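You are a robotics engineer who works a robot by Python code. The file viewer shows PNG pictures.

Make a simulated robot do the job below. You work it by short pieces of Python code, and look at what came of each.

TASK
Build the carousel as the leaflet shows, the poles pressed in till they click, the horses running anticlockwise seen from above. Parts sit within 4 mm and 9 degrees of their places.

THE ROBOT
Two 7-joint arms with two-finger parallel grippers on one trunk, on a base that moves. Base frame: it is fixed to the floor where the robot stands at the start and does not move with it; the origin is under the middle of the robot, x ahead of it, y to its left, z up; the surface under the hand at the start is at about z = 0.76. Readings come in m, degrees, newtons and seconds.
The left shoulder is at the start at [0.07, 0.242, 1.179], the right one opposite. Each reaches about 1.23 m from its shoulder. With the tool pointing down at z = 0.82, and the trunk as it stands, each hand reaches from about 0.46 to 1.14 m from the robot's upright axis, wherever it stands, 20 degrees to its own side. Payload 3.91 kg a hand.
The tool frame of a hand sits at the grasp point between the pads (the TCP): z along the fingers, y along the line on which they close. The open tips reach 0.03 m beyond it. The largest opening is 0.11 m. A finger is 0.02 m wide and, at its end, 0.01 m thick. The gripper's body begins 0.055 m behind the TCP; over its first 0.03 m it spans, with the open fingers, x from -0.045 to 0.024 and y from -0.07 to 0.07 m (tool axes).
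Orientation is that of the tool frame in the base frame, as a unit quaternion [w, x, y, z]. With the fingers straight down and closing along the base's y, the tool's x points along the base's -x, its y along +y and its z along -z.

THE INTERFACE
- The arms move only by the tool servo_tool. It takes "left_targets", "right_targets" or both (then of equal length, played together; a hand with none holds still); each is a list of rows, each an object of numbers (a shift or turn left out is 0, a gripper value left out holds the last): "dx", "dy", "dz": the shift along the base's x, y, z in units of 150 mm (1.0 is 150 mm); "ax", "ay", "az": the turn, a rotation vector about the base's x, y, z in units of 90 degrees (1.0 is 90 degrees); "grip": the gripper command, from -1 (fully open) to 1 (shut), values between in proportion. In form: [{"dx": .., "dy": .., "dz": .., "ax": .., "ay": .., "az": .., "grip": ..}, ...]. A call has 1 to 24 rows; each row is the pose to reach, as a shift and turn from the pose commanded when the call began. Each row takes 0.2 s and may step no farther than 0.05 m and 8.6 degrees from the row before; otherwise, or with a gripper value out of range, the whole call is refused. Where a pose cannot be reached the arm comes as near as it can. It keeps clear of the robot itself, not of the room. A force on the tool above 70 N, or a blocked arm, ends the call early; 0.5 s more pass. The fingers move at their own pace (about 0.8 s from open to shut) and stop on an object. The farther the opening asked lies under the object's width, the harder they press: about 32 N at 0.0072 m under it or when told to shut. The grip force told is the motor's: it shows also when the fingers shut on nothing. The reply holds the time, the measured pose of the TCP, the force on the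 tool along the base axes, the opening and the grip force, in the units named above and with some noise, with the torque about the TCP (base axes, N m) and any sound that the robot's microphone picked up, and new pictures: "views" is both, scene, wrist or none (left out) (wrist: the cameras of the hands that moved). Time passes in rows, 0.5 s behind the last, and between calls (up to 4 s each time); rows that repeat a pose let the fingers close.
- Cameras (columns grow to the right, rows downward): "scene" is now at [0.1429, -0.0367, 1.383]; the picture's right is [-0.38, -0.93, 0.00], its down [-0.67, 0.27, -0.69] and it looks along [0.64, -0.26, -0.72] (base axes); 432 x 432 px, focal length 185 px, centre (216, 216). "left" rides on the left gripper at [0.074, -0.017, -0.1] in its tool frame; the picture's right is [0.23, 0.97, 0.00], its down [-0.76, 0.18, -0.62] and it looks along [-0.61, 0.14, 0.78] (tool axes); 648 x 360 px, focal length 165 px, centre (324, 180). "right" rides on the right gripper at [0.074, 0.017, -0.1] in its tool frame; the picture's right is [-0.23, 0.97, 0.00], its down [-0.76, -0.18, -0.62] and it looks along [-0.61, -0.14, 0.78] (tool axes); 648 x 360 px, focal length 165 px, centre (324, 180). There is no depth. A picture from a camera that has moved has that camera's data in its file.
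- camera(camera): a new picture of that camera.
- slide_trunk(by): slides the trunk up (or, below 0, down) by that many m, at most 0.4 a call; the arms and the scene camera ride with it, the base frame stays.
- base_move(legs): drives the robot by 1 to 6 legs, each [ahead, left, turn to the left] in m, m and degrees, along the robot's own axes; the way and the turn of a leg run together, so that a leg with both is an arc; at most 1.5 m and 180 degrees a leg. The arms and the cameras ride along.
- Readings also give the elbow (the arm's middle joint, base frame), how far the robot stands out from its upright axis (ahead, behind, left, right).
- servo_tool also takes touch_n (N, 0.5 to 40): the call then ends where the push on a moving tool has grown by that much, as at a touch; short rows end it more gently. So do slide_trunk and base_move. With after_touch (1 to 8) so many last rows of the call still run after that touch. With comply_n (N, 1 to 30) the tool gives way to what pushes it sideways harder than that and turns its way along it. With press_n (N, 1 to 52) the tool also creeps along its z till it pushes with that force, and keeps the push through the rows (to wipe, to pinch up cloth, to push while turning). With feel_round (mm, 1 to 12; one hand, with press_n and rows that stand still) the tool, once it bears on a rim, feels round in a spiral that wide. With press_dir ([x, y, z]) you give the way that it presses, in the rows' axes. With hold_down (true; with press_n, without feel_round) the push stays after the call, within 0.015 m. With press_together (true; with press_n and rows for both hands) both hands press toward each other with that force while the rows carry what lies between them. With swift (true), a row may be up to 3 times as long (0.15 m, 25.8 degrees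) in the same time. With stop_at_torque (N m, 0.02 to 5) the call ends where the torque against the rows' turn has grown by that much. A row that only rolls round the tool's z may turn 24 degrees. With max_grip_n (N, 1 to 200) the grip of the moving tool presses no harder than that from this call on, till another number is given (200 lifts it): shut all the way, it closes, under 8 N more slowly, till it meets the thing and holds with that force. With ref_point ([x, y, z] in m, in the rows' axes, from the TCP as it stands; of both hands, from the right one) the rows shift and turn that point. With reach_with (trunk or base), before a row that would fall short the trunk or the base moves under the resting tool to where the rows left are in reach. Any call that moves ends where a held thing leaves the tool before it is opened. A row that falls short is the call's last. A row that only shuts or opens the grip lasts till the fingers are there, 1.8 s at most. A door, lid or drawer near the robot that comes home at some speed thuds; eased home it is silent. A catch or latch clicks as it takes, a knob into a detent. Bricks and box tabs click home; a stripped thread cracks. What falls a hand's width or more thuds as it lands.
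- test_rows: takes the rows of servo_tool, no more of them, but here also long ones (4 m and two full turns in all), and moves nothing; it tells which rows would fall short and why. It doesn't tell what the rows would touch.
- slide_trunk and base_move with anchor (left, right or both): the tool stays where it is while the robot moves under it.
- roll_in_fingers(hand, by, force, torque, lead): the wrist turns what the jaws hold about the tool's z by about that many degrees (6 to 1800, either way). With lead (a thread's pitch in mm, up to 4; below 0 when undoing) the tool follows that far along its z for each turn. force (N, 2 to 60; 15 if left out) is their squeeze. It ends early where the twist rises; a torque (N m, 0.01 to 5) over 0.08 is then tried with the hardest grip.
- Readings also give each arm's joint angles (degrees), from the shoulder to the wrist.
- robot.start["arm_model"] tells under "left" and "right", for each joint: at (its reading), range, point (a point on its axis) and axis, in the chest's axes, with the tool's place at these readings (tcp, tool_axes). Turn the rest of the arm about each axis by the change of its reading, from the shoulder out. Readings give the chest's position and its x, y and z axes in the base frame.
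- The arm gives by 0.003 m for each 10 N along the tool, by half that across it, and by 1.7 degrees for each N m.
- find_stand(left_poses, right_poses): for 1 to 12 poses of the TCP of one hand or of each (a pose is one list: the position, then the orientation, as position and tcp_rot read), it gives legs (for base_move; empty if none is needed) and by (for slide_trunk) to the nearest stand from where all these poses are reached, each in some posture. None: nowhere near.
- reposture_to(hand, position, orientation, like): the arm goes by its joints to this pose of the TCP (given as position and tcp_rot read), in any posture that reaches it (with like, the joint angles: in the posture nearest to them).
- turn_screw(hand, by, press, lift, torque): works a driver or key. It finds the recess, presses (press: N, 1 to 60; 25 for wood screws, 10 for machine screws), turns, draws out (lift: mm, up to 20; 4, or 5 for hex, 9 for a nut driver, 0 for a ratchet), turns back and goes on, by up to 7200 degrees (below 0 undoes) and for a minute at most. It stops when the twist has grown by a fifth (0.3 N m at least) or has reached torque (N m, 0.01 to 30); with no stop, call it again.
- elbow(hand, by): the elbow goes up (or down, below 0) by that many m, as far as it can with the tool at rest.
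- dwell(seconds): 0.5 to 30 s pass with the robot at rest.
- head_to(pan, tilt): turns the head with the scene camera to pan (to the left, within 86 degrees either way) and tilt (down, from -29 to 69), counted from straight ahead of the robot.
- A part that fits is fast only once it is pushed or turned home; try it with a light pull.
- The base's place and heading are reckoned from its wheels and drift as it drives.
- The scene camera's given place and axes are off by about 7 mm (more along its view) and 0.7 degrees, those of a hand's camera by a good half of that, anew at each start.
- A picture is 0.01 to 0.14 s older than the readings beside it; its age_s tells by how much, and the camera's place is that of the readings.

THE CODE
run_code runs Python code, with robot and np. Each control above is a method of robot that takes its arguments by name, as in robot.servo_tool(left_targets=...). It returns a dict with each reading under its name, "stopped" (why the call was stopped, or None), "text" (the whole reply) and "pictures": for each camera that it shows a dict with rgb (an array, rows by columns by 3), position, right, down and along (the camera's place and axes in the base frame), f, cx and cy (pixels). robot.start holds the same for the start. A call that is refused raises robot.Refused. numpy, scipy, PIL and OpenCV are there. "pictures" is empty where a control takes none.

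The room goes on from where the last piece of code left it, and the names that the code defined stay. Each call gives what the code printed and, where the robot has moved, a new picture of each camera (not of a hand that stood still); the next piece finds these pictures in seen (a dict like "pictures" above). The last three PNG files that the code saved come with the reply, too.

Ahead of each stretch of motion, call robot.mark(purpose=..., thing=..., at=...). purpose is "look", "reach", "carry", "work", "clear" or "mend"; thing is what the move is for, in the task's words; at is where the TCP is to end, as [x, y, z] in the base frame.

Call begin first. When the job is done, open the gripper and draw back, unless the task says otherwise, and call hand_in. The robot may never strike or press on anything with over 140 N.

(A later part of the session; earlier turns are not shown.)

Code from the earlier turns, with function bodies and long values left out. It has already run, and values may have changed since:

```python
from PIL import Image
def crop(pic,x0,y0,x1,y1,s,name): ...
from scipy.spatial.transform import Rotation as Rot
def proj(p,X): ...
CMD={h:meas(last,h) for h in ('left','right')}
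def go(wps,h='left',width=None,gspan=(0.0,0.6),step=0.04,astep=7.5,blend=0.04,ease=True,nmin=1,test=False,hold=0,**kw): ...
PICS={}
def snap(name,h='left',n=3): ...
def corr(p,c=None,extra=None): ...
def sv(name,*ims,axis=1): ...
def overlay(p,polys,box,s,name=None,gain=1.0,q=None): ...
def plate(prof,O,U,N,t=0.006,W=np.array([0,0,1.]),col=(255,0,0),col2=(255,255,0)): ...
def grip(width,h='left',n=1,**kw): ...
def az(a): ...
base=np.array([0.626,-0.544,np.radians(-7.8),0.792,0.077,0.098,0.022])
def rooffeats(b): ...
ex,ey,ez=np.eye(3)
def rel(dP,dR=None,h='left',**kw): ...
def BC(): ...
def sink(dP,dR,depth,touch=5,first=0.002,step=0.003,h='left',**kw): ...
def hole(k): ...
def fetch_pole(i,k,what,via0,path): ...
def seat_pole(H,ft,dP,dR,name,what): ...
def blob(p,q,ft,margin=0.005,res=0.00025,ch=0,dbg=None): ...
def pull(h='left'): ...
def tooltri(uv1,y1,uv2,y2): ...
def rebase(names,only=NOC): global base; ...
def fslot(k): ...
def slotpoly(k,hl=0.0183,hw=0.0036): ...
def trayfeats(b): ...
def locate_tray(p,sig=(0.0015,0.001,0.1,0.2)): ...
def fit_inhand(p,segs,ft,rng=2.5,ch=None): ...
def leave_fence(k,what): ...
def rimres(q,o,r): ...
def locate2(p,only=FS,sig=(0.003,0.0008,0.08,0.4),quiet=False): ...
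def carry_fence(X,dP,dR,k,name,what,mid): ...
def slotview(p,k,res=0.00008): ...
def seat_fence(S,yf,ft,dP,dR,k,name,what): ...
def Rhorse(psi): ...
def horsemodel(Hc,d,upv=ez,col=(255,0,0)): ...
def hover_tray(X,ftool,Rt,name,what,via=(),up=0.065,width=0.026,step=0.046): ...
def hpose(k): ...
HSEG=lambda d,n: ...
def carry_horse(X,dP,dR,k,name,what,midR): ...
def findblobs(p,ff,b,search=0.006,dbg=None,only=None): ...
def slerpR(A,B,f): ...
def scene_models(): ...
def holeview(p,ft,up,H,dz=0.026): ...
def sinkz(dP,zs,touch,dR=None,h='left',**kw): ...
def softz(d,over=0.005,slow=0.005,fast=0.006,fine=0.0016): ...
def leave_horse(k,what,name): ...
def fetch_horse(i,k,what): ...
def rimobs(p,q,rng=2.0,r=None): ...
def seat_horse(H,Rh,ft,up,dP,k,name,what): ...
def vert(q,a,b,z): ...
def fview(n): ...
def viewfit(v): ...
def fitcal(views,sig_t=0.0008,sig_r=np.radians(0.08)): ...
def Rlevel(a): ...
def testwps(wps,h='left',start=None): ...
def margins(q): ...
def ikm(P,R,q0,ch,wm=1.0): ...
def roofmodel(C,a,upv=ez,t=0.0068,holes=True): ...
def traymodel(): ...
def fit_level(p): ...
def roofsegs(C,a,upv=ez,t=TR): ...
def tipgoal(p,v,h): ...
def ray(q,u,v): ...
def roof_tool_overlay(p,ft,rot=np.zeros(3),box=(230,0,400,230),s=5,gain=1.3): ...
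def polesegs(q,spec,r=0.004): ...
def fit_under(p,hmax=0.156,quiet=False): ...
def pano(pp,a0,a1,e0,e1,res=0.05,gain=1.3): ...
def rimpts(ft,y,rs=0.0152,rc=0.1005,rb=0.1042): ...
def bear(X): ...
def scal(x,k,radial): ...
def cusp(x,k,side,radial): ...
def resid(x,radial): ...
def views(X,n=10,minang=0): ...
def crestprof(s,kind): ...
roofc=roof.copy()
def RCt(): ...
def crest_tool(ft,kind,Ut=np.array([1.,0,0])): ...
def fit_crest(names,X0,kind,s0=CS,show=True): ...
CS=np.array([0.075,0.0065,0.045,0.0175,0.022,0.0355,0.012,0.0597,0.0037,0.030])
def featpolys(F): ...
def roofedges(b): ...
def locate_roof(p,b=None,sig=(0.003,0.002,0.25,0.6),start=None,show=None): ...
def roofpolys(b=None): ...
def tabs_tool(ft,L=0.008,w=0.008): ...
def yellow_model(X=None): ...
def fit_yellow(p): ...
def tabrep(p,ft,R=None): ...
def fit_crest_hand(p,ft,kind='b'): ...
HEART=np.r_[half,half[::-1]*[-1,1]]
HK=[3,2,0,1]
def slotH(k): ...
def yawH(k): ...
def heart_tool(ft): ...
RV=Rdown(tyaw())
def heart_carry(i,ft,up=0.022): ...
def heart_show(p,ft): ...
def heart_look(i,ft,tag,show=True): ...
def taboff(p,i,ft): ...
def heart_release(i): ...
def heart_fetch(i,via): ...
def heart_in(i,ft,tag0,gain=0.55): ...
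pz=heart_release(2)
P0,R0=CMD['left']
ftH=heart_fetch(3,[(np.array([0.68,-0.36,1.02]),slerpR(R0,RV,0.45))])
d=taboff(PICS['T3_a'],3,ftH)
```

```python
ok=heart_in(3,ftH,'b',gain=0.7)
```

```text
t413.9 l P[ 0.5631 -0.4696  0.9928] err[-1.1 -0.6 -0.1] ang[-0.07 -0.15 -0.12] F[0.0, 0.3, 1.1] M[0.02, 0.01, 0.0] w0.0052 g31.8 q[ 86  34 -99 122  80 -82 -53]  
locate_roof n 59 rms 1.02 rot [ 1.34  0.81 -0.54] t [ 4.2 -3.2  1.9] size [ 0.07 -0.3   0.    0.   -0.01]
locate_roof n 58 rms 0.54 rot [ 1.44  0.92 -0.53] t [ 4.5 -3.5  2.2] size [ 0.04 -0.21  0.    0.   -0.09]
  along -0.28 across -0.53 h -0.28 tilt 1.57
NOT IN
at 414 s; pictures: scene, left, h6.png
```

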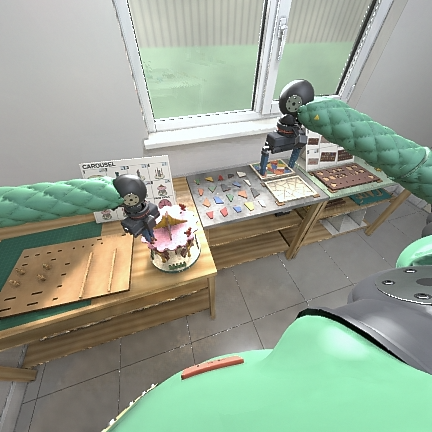

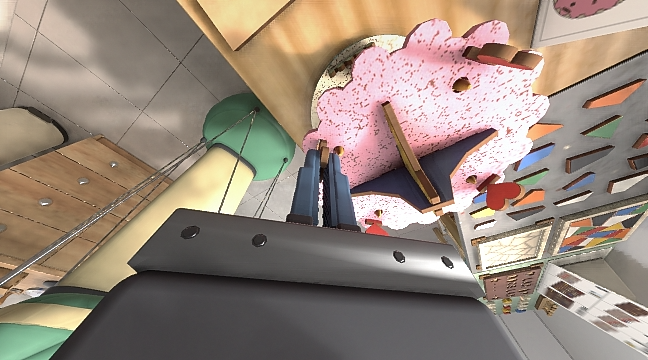

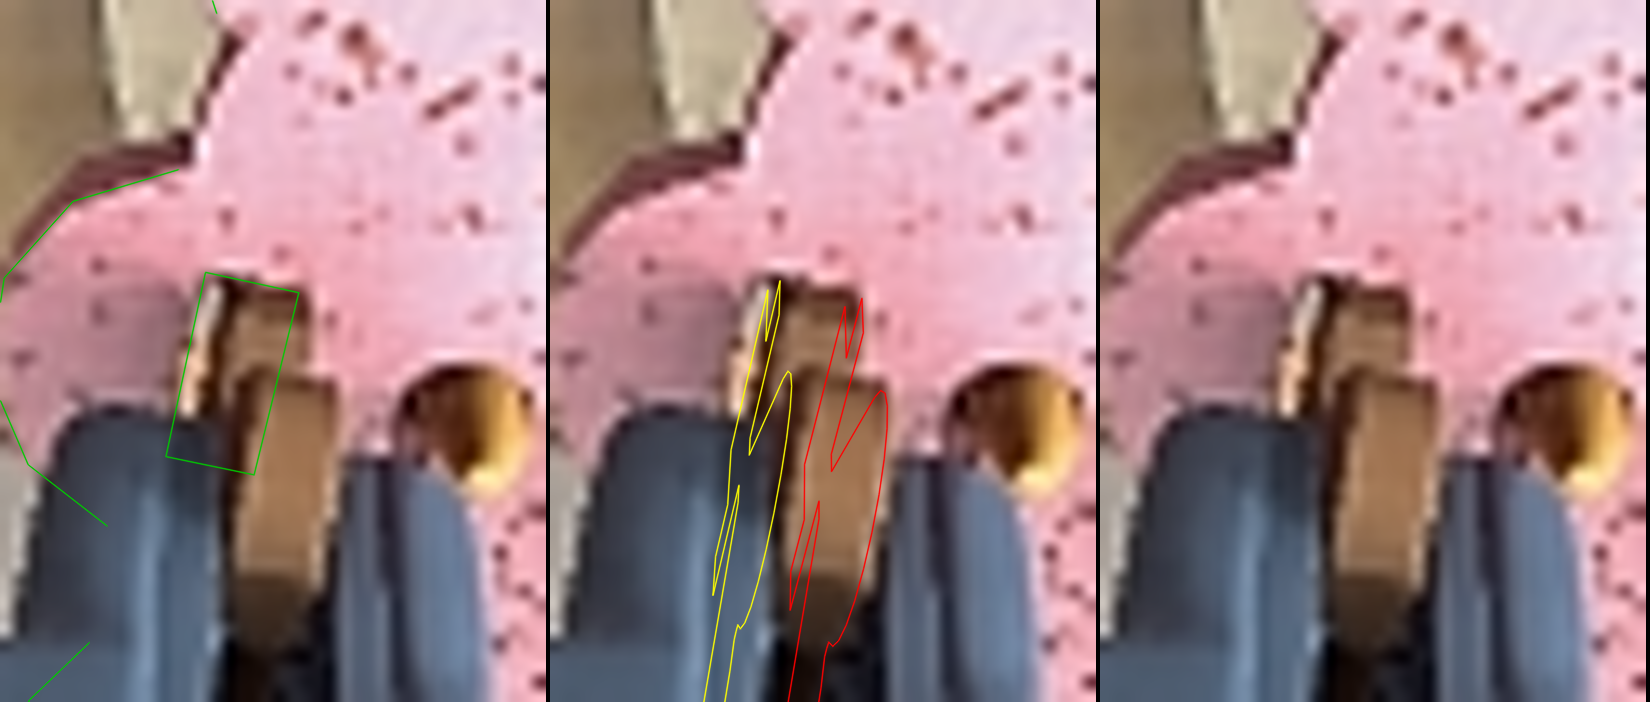

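```python
robot.mark(purpose='mend',thing='heart 4',at=(slotH(1)+[0,0,0.049]).round(3).tolist())
a=np.radians(yawH(1)); e0=PICS['T3_bc']['extra']
rel(az(a+np.pi/2)*(0.0008)+az(a)*(0.0002),step=0.0005)
p=snap('T3_e'); locate_roof(p,sig=(0.006,0.005,2.0,0.6),start=e0*0.5)
d=taboff(p,3,ftH); print(d*1000,'along',d@az(a)*1000,'across',d@az(a+np.pi/2)*1000)
heart_show(p,ftH)
```

```text
t415.4 l P[ 0.5627 -0.4672  0.9935] err[-1.2  1.   0.6] ang[-0.11 -0.04 -0.12] F[0.3, -0.5, 0.5] M[-0.06, -0.04, 0.01] w0.0052 g31.9 q[ 86  34 -99 123  80 -82 -53]  
locate_roof n 61 rms 0.71 rot [2.07 1.4  0.08] t [ 5.1 -4.6  2.9] size [ 0.18 -0.22  0.    0.    0.04]
[-0.48629261 -0.1046623  -0.09255691] along -0.44650670836027795 across 0.21924064322052528
at 415 s; pictures: scene, h6.png
```

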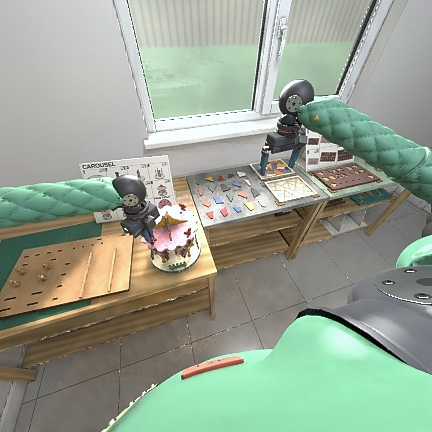

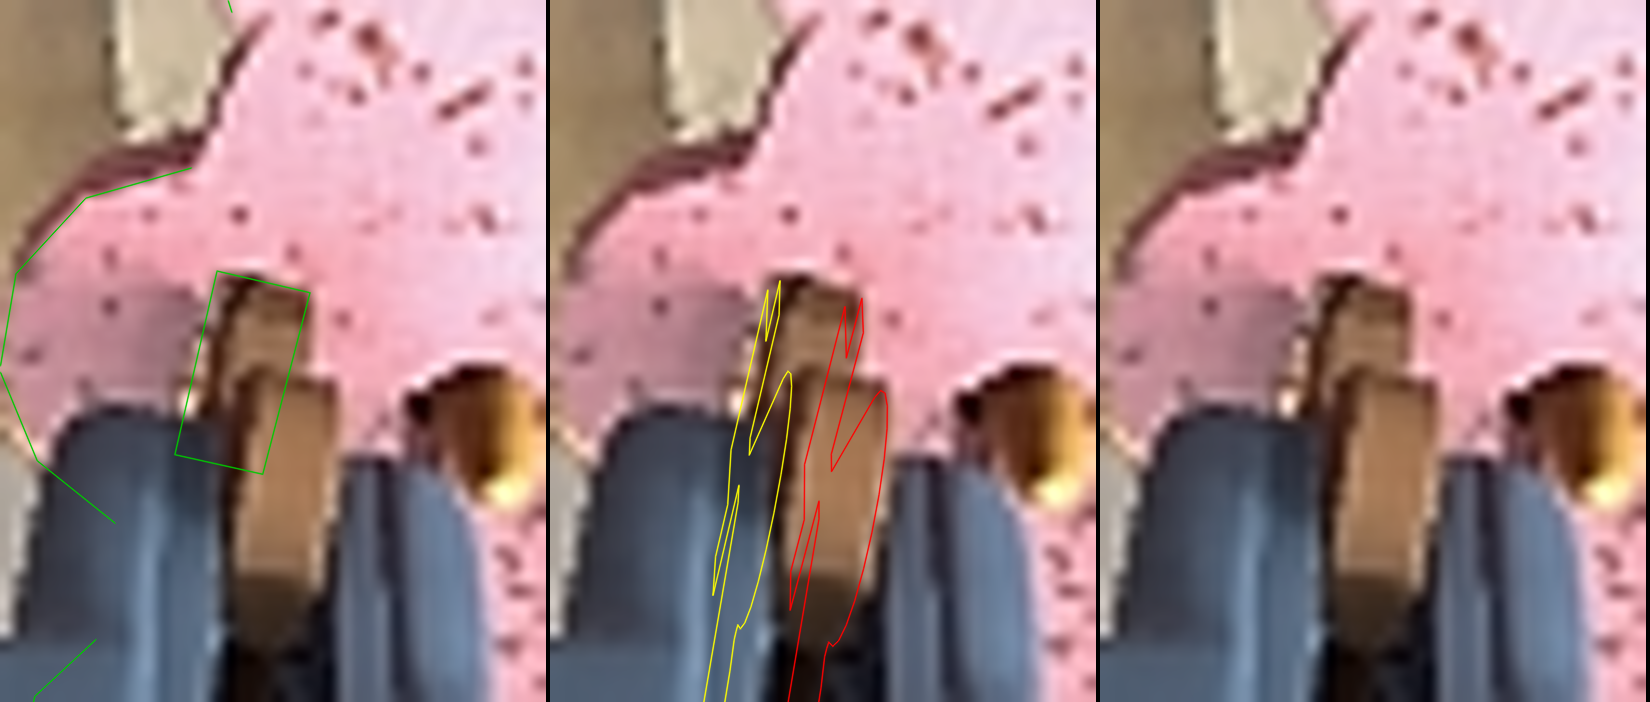

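```python
ftH[0]=-0.00035; e0=p['extra']
rel(az(a+np.pi/2)*(-0.0001)+az(a)*(0.0007)+[0,0,0.0008],step=0.0006)
p=snap('T3_f'); locate_roof(p,sig=(0.006,0.005,2.0,0.6),start=e0*0.4)
d=taboff(p,3,ftH); print(d*1000,'along',d@az(a)*1000,'across',d@az(a+np.pi/2)*1000)
heart_show(p,ftH)
```

```text
t416.3 l P[ 0.5632 -0.4667  0.9936] err[-1.3  1.2 -0.1] ang[-0.11 -0.04 -0.12] F[-0.1, 0.2, 0.6] M[-0.05, 0.01, 0.0] w0.0052 g31.8 q[ 86  34 -99 123  80 -82 -53]  
locate_roof n 61 rms 0.64 rot [ 0.18 -0.14  0.23] t [-0.1 -0.8  0.4] size [-0.08 -0.59  0.    0.   -0.29]
[-0.72978669  0.10937057 -3.52775718] along -0.504954036696448 across 0.5381189106914546
at 416 s; pictures: scene, h6.png
```

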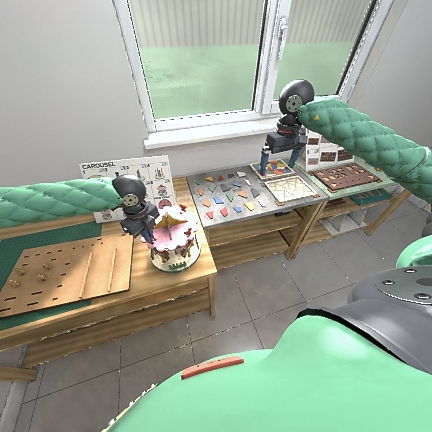

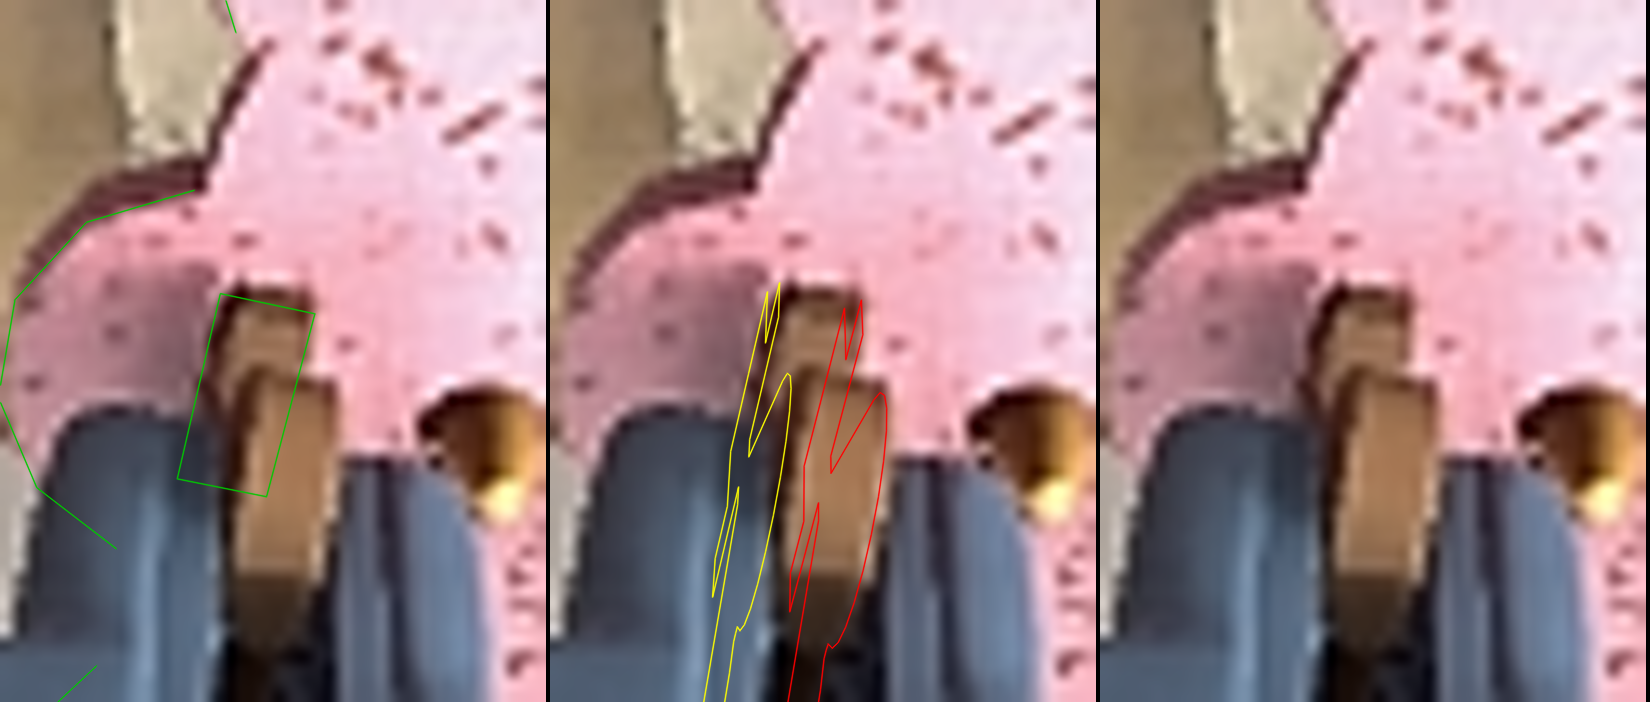

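```python
robot.mark(purpose='carry',thing='heart 4',at=(slotH(1)+[0,0,0.049]).round(3).tolist())
sink(-d*0.3,None,d[2]+0.0085+0.0003,touch=2.5,first=0.002,step=0.002)
dP,dR=heart_look(3,ftH,'d')
pr=snap('T3_r','right'); crop(pr,440,0,648,150,6,'h8.png')
```

```text
t417.4 l P[ 0.564  -0.4669  0.9876] err[-0.7  1.  -0.8] ang[-0.11 -0.04 -0.12] F[0.9, -0.6, -0.6] M[-0.01, 0.01, -0.01] w0.0052 g32.3 q[ 85  35 -99 122  80 -82 -53]  
locate_roof n 55 rms 0.66 rot [ 0.05 -0.06  0.79] t [-1.8  1.4 -1.1] size [-0.13  0.    0.    0.   -0.31]
  point off [-0.7 -0.   0.1] turn needed [-0.02  0.29 -0.74]
  tab end: along -0.50 across(left of yaw) 0.40 h -8.44
at 417 s; pictures: scene, left, h6.png, h8.png
```

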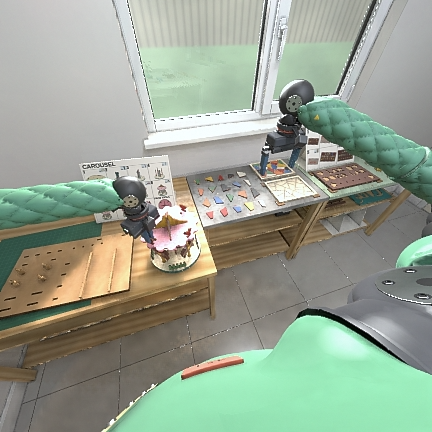

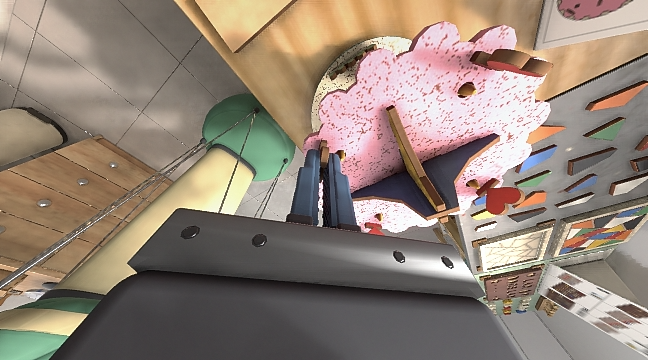

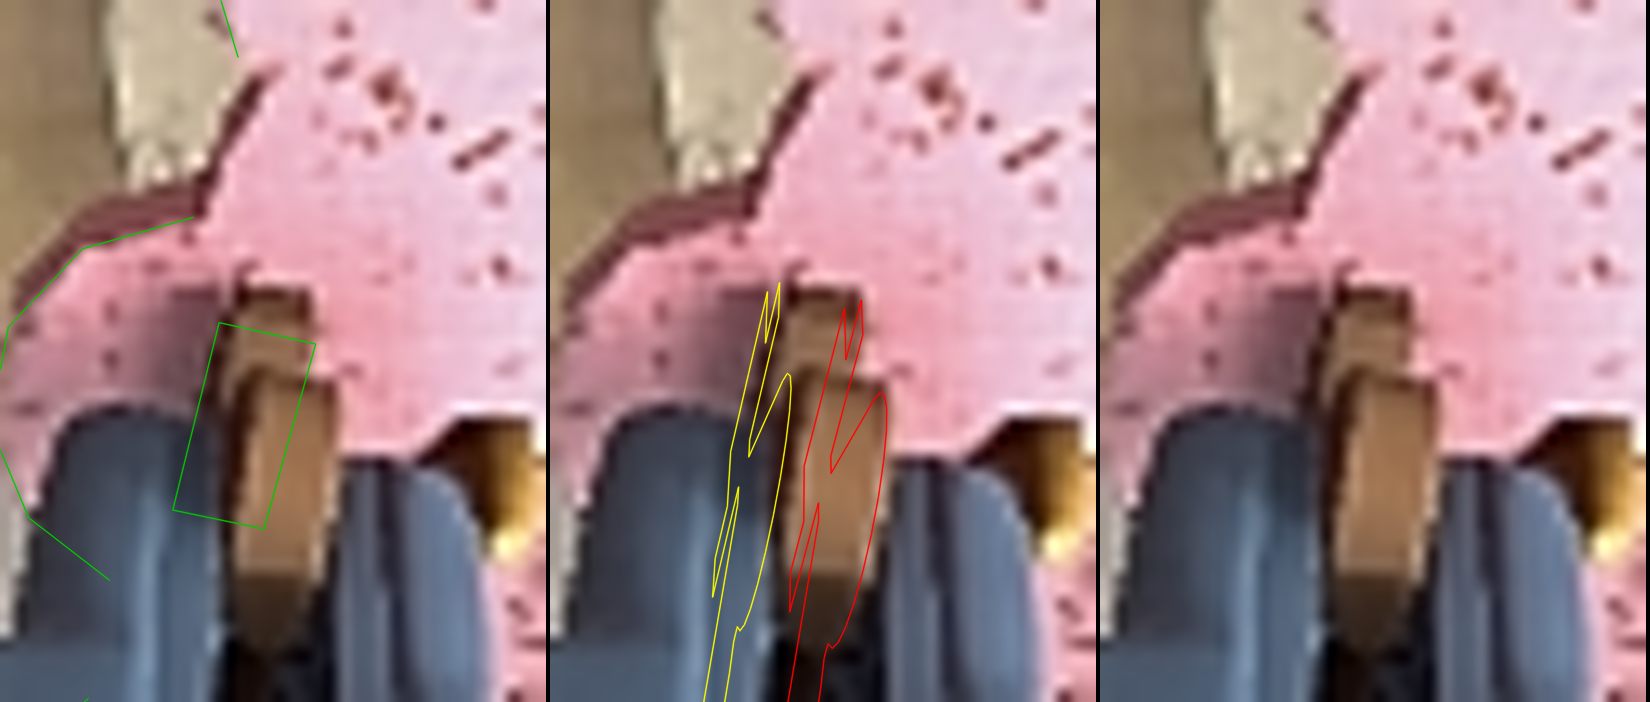

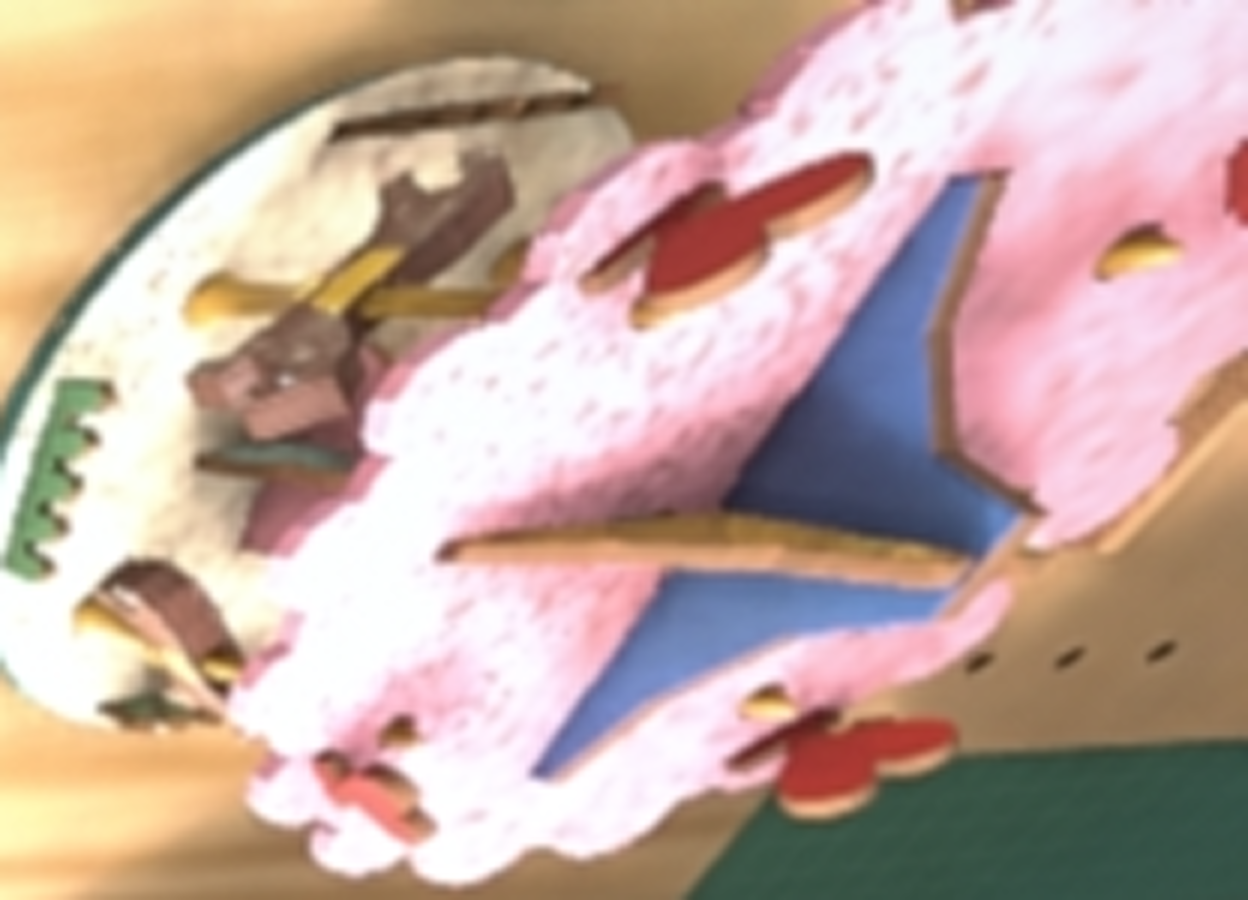

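```python
P0,R0=CMD['left']; END=np.array([0.49,-0.33,1.06])
wps=[(P0+[0,0,0.06],None),(END,None)]
t=go(wps,test=True); assert t.startswith('every'),t
robot.mark(purpose='clear',thing='heart 4',at=END.tolist())
grip(0.013)
go(wps,step=0.03,blend=0.025,width=0.11,gspan=(0.25,1.0))
p=snap('Z'); pr=snap('Zr','right'); ps=snap('Zs','scene')
uv=proj(corr(p),np.array([BC()+ez*0.1]))[0]; print(uv)
crop(p,380,0,648,230,6,'z1.png'); crop(pr,430,0,648,170,6,'z2.png'); crop(ps,125,190,225,285,10,'z3.png')
```

```text
t418.2 l P[ 0.5637 -0.4665  0.9872] err[-1.   1.4 -1.2] ang[-0.11 -0.04 -0.12] F[-1.0, 0.6, 0.5] M[-0.03, 0.01, 0.0] w0.0132 g0.2 q[ 85  35 -99 122  80 -82 -53]  
t420.6 l P[ 0.4895 -0.3301  1.0583] err[-0.5 -0.1 -1.7] ang[-0.07 -0.15 -0.12] F[0.5, 0.1, -0.4] M[0.02, 0.02, 0.04] w0.1099 g0.0 q[ 91  53 -97 138  85 -85 -57]  
[447.36748776 155.72050635]
at 421 s; pictures: scene, left, z1.png, z2.png, z3.png
```

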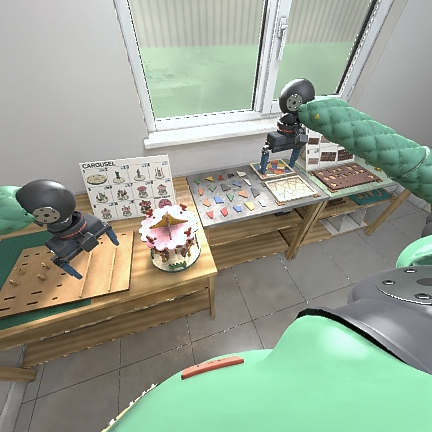

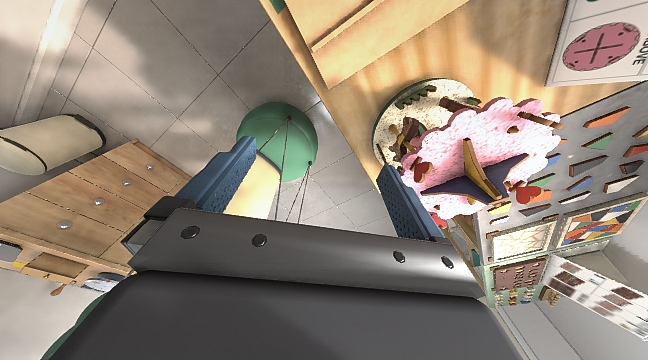

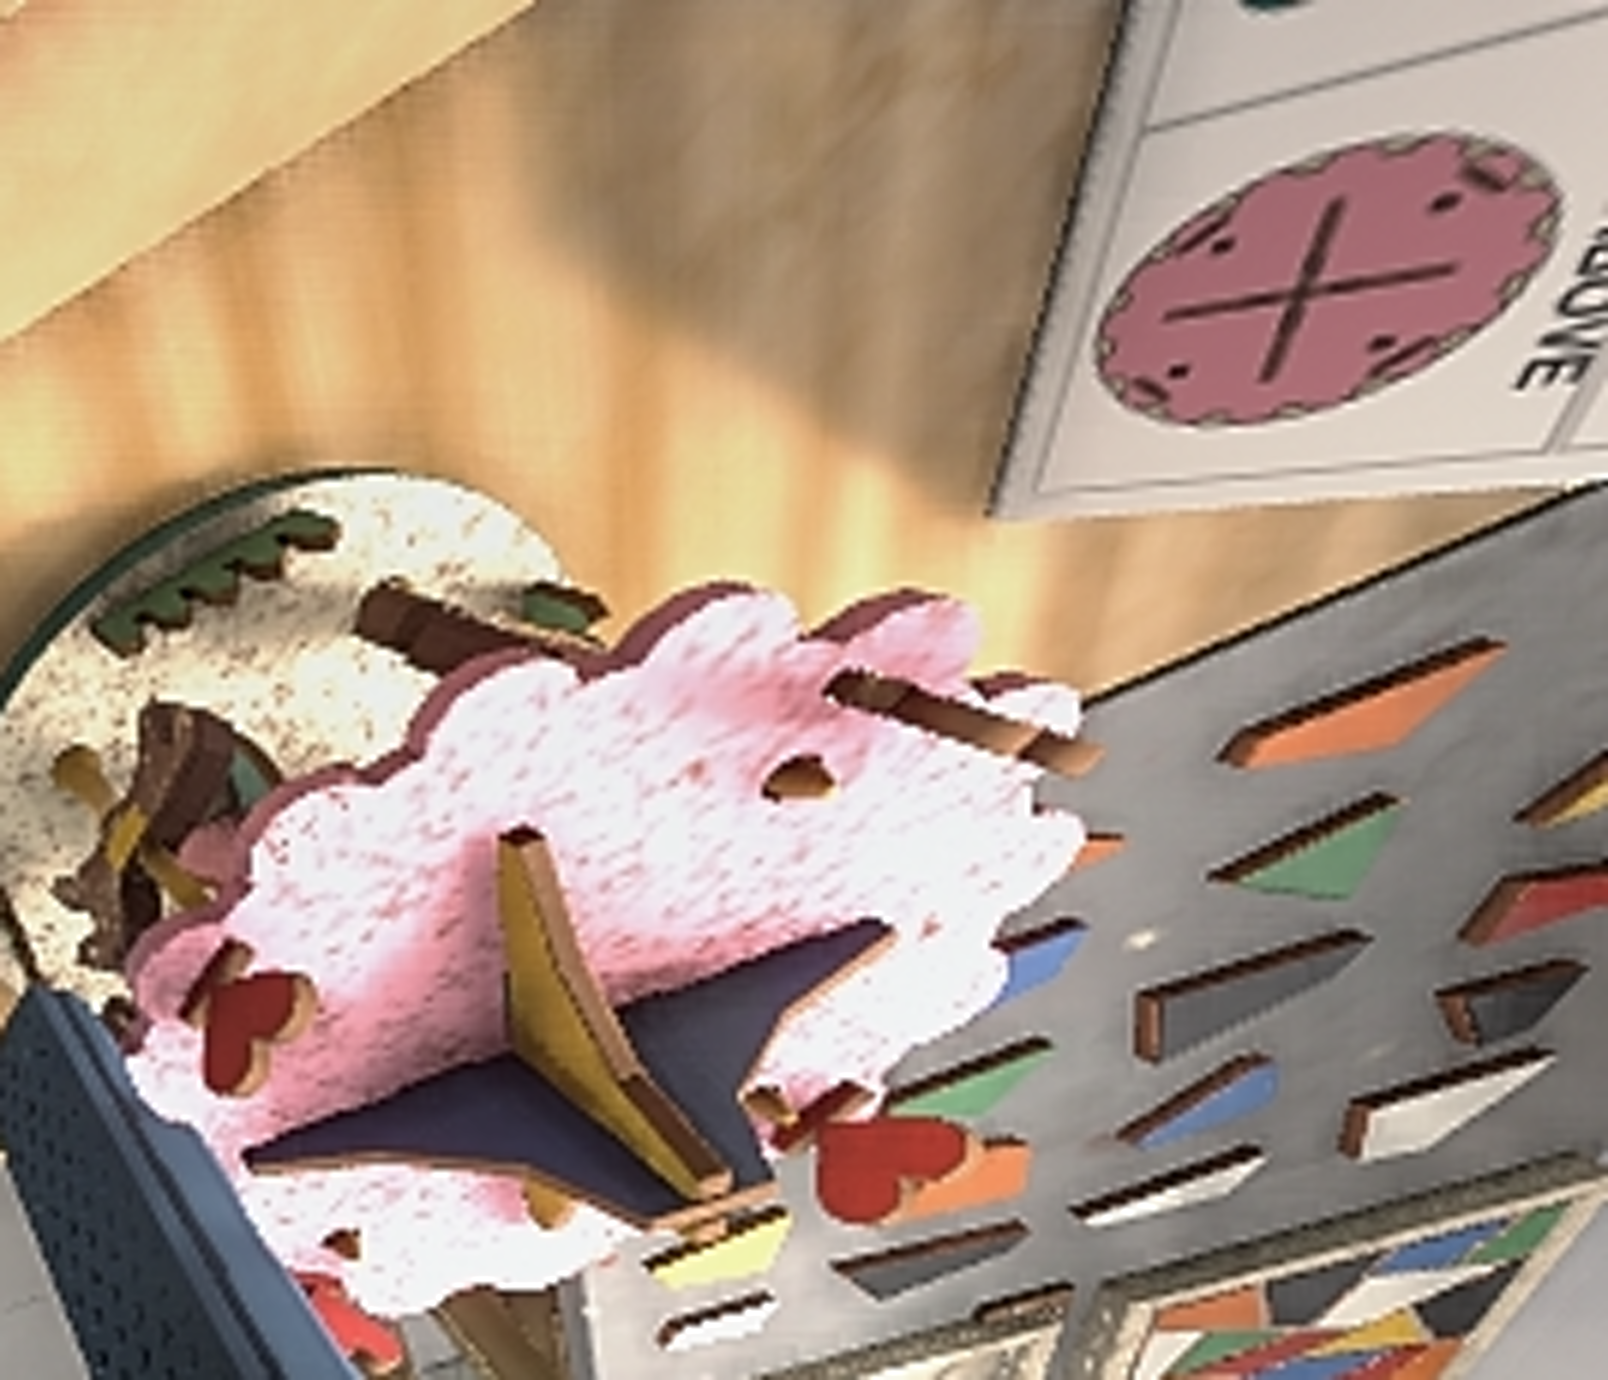

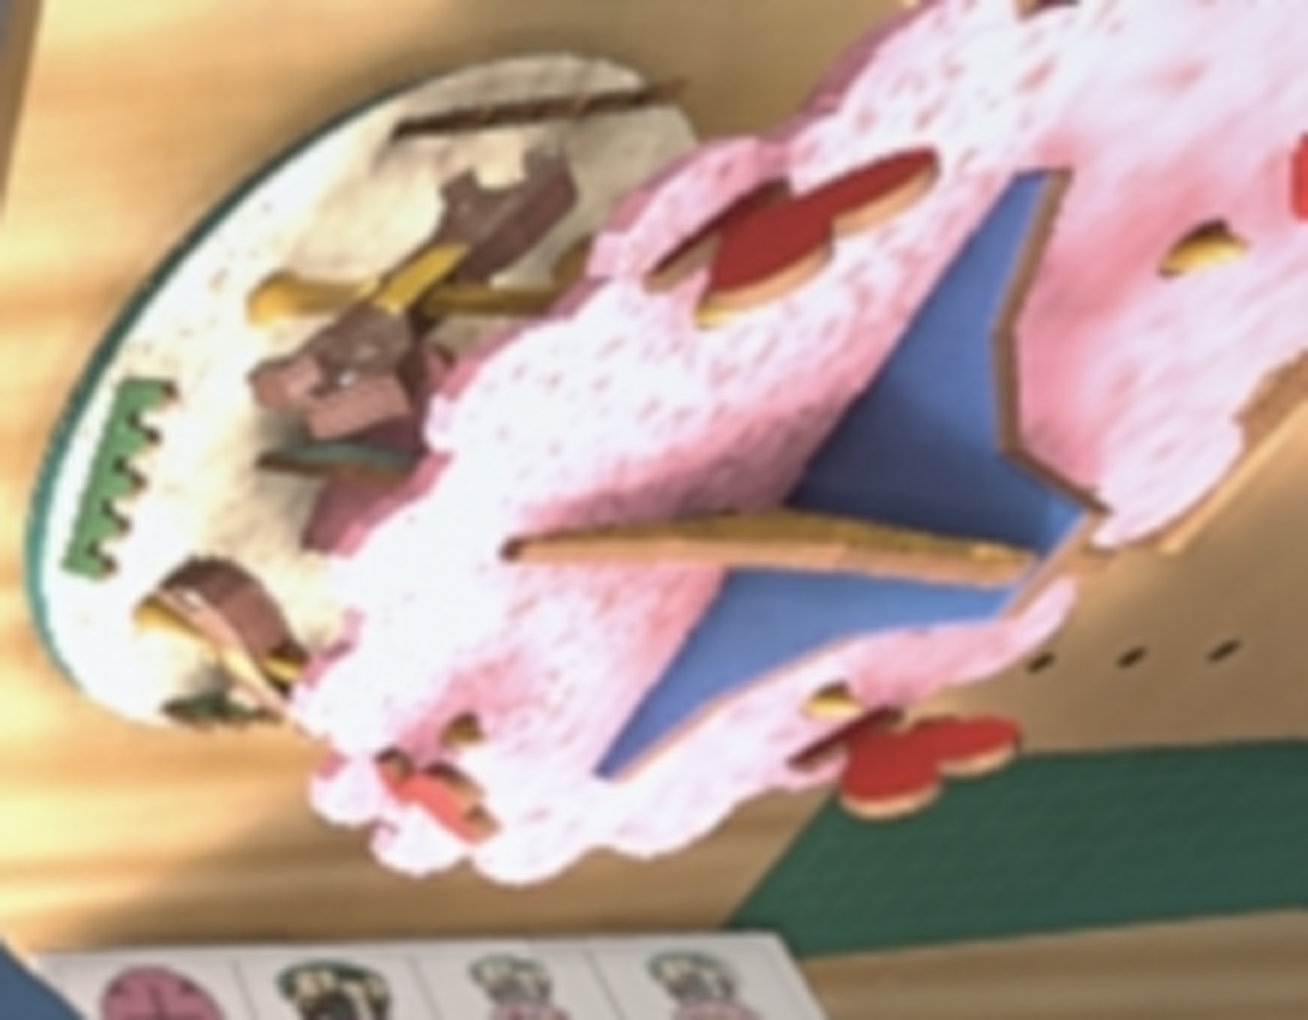

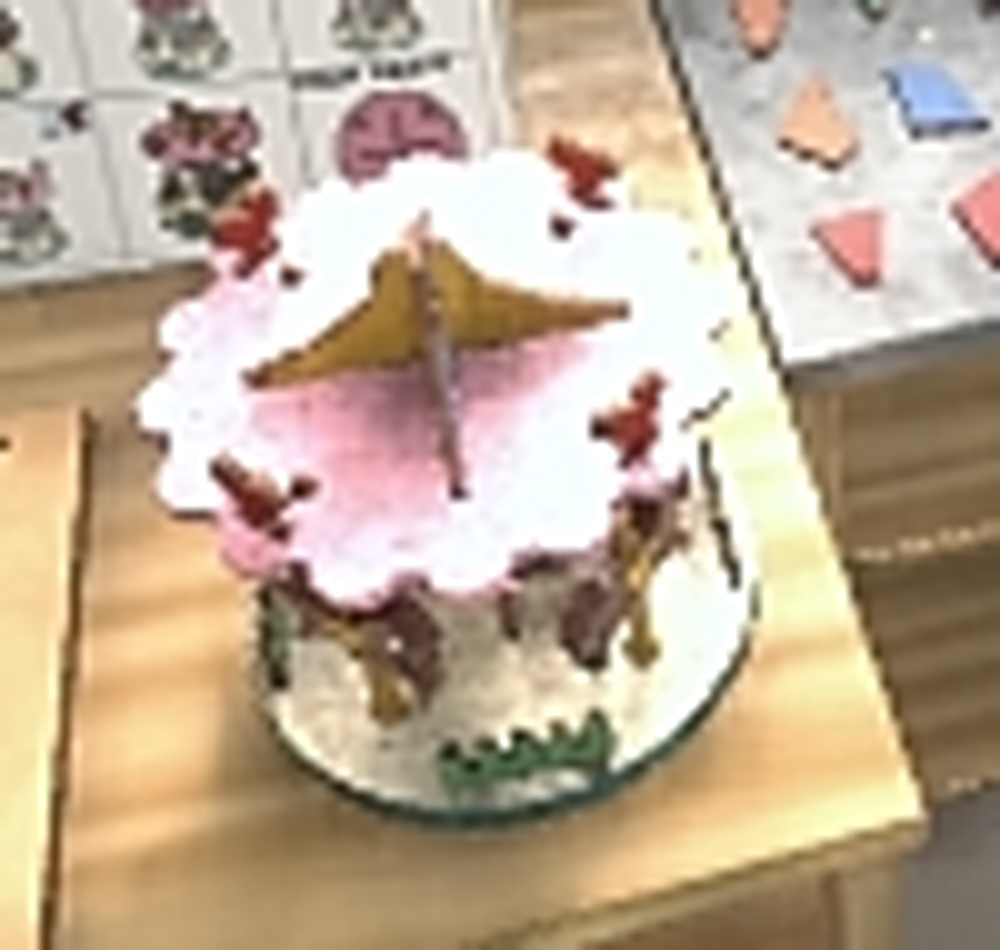

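```python
p=PICS['Z']; locate_roof(p); e_roof=p['extra'].copy(); q=corr(p)
def allmodels():
    M=roofpolys()+yellow_model()+plate(crestprof(CS,'b'),RCt(),az(roofc[2]),az(roofc[2]+np.pi/2),col=(0,0,255),col2=(0,255,255))
    for k in range(4): a=np.radians(yawH(k)); M+=plate(HEART,slotH(k),az(a),az(a+np.pi/2),col=(0,0,255),col2=(0,255,255))
    return M
Image.fromarray(overlay(p,allmodels(),(385,85,580,235),8)).save('z4.png')
pr=PICS['Zr']; locate_roof(pr,sig=(0.004,0.004,0.5,0.8))
Image.fromarray(overlay(pr,allmodels(),(470,0,648,155),8)).save('z5.png')
def roofcentre(pp,e):
    # the roof's centre in the frame of the uncorrected camera
    pp=dict(pp); q1=corr(pp,None,e); q0=corr(pp,None,np.zeros(6)); R=Rot.from_rotvec(e[:3]).as_matrix()
    return q0['position']+R.T@(RCt()-q1['position'])
for nm in ('Y_a','B_z','T0_z','T1_z','T2_z','T3_d','Z'):
    pp=PICS[nm]; locate_roof(pp); print(nm,'roof centre minus base centre (mm)',((roofcentre(pp,pp['extra'])-BC())*1000).round(1),'turn',round(np.degrees(roofc[2]-pp['extra'][2]-base[2]),2))
```

```text
locate_roof n 56 rms 0.62 rot [ 0.06 -0.11  0.76] t [-1.9 -2.1 -0.1] size [ 0.21  0.    0.    0.   -0.02]
locate_roof n 54 rms 0.88 rot [-0.1  -0.51  1.02] t [ 6.9  2.2 -1.6] size [ 0.72 -0.22  0.    0.    0.62]
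locate_roof n 100 rms 0.63 rot [ 0.05  0.01 -0.02] t [ 0.6  0.3 -0.5] size [ 0.1  -0.33 -0.03  0.05 -0.16]
Y_a roof centre minus base centre (mm) [ -0.5  -0.5 159. ] turn 0.32
locate_roof n 83 rms 0.89 rot [-0.22 -0.33  0.07] t [1.4 1.9 0.3] size [ 0.05 -0.34  0.    0.   -0.07]
B_z roof centre minus base centre (mm) [ -2.5  -1.  158.5] turn 0.23
locate_roof n 69 rms 0.75 rot [ 0.14 -0.14 -0.27] t [-0.3  0.6 -0.5] size [-0.32 -0.32  0.    0.   -0.28]
T0_z roof centre minus base centre (mm) [ -0.2  -1.5 159.2] turn 0.57
locate_roof n 76 rms 0.73 rot [ 0.06  0.12 -0.03] t [ 0.3 -0.7 -0.7] size [ 0.2  -0.43  0.    0.    0.01]
T1_z roof centre minus base centre (mm) [1.000e-01 6.000e-01 1.595e+02] turn 0.33
locate_roof n 51 rms 0.74 rot [ 0.03  0.17 -0.36] t [ 1.2 -1.  -1.3] size [-0.1   0.    0.    0.   -0.23]
T2_z roof centre minus base centre (mm) [1.000e-01 8.000e-01 1.598e+02] turn 0.66
locate_roof n 55 rms 0.66 rot [ 0.05 -0.06  0.79] t [-1.8  1.4 -1.1] size [-0.13  0.    0.    0.   -0.31]
T3_d roof centre minus base centre (mm) [ -0.2  -1.7 159.7] turn -0.49
locate_roof n 56 rms 0.62 rot [ 0.06 -0.11  0.76] t [-1.9 -2.1 -0.1] size [ 0.21  0.    0.    0.   -0.02]
Z roof centre minus base centre (mm) [ -2.2   0.7 158.7] turn -0.46
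at 421 s; pictures: z4.png, z5.png
```

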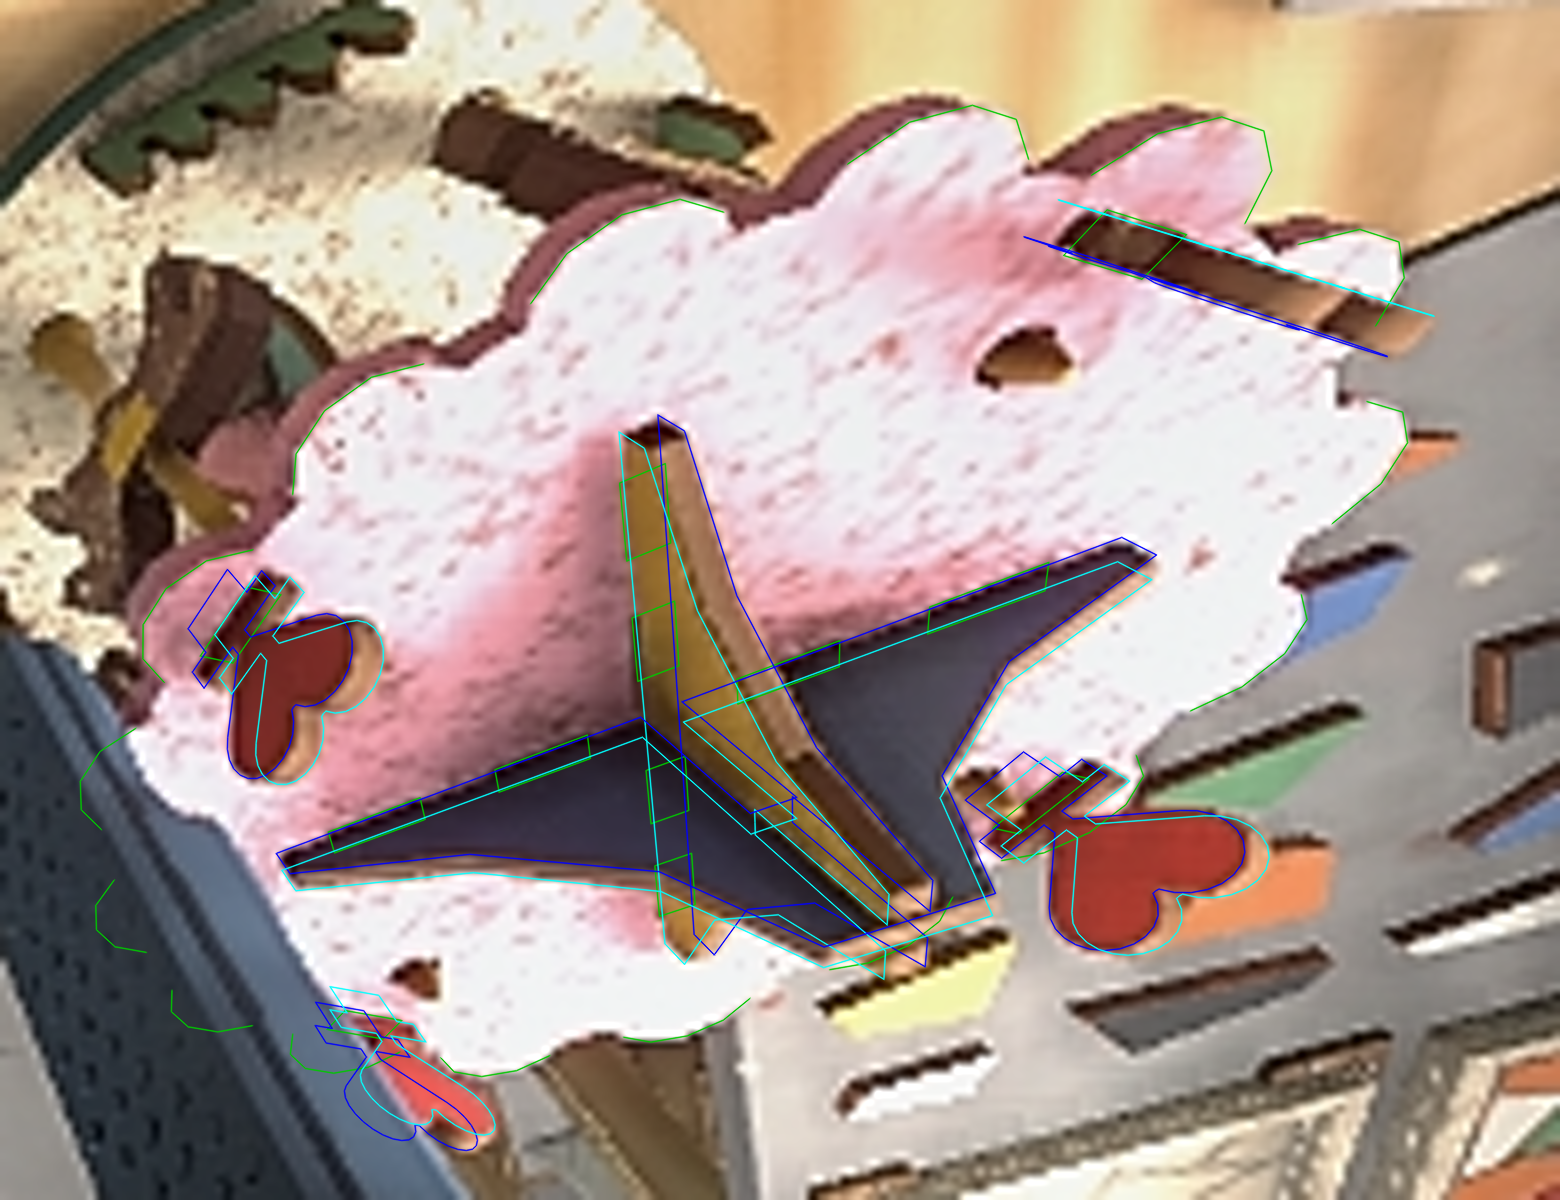

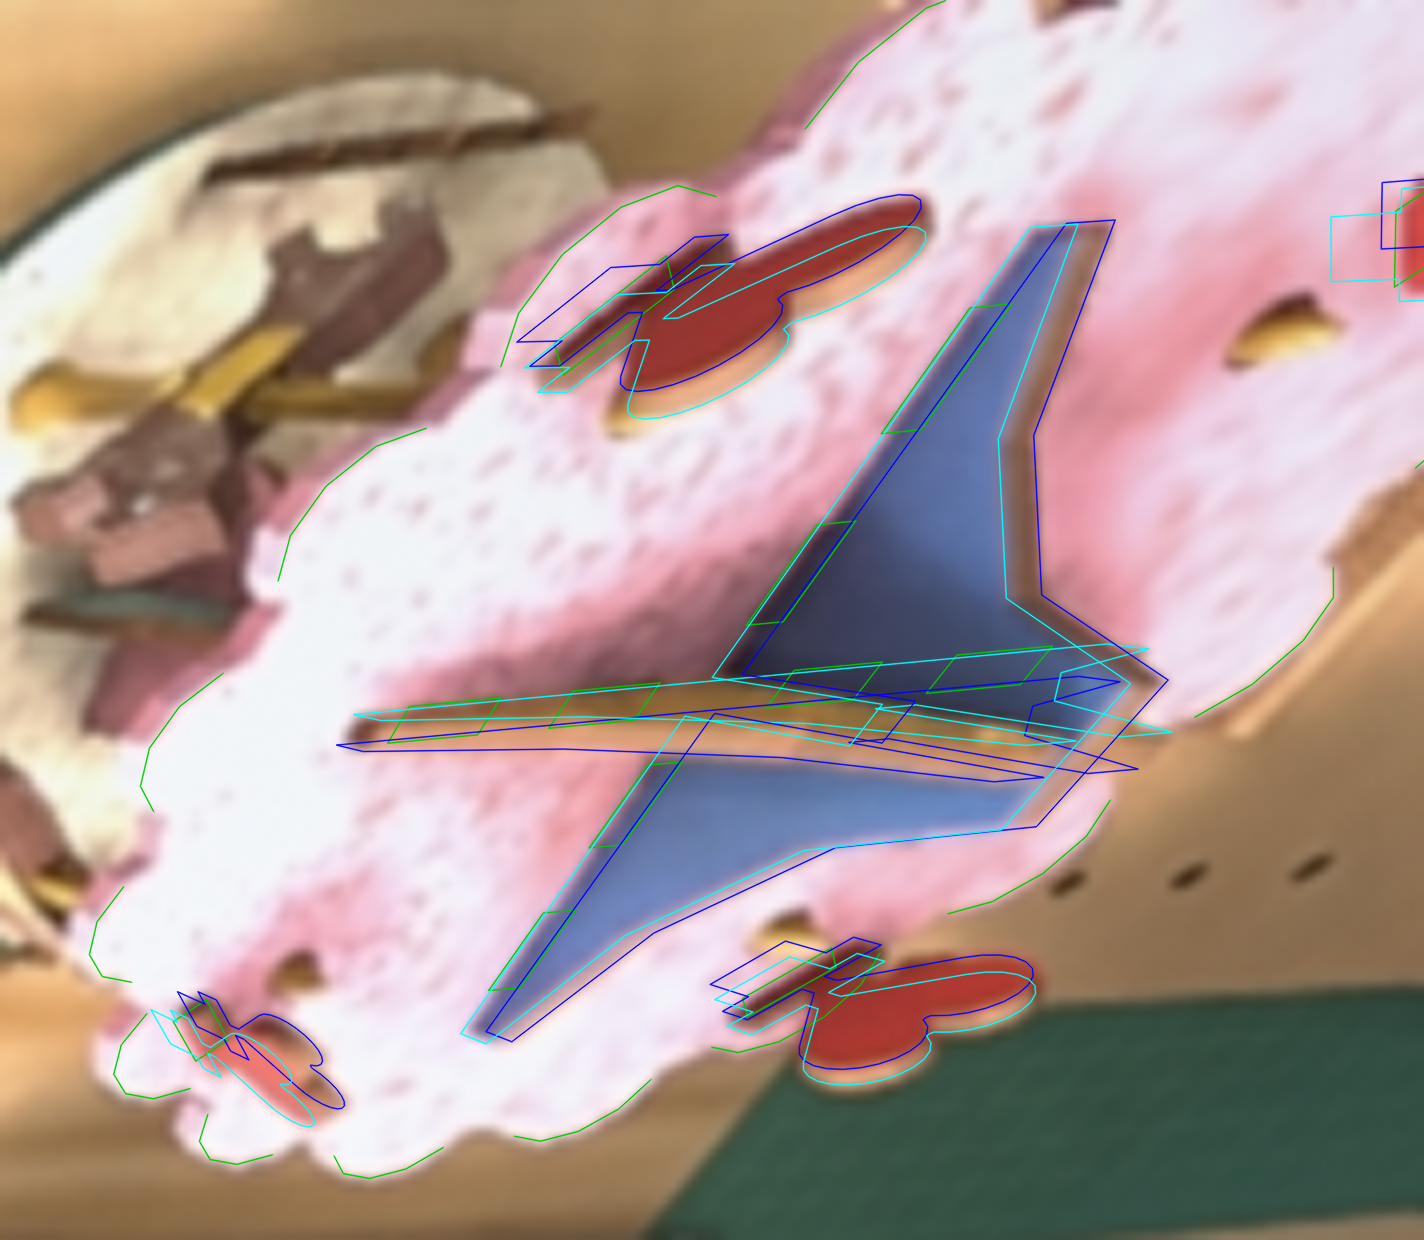

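```python
def horses(ks): return sum([horsemodel(hole(k)+ez*0.0795,az(base[2]+np.pi/4+k*np.pi/2+np.pi/2),col=(0,255,0))[:2] for k in ks],[])
p9=PICS['R9']
try: fit_under(p9,hmax=0.135,quiet=True)
except Exception as e: print(e)
a1=overlay(p9,horses([0,1,2,3]),(170,0,340,190),5,gain=1.2)
pz=dict(PICS['Z']); pz['extra']=np.zeros(6)
a2=overlay(pz,horses([0,1]),(370,80,500,190),7,gain=1.3)
sv('z6.png',a1,a2)
pq=dict(PICS['Zr']); pq['extra']=PICS['B_fr']['extra']
Image.fromarray(overlay(pq,horses([2,3]),(430,0,560,135),8,gain=1.1)).save('z7.png')
```

```text
at 421 s; pictures: z6.png, z7.png
```

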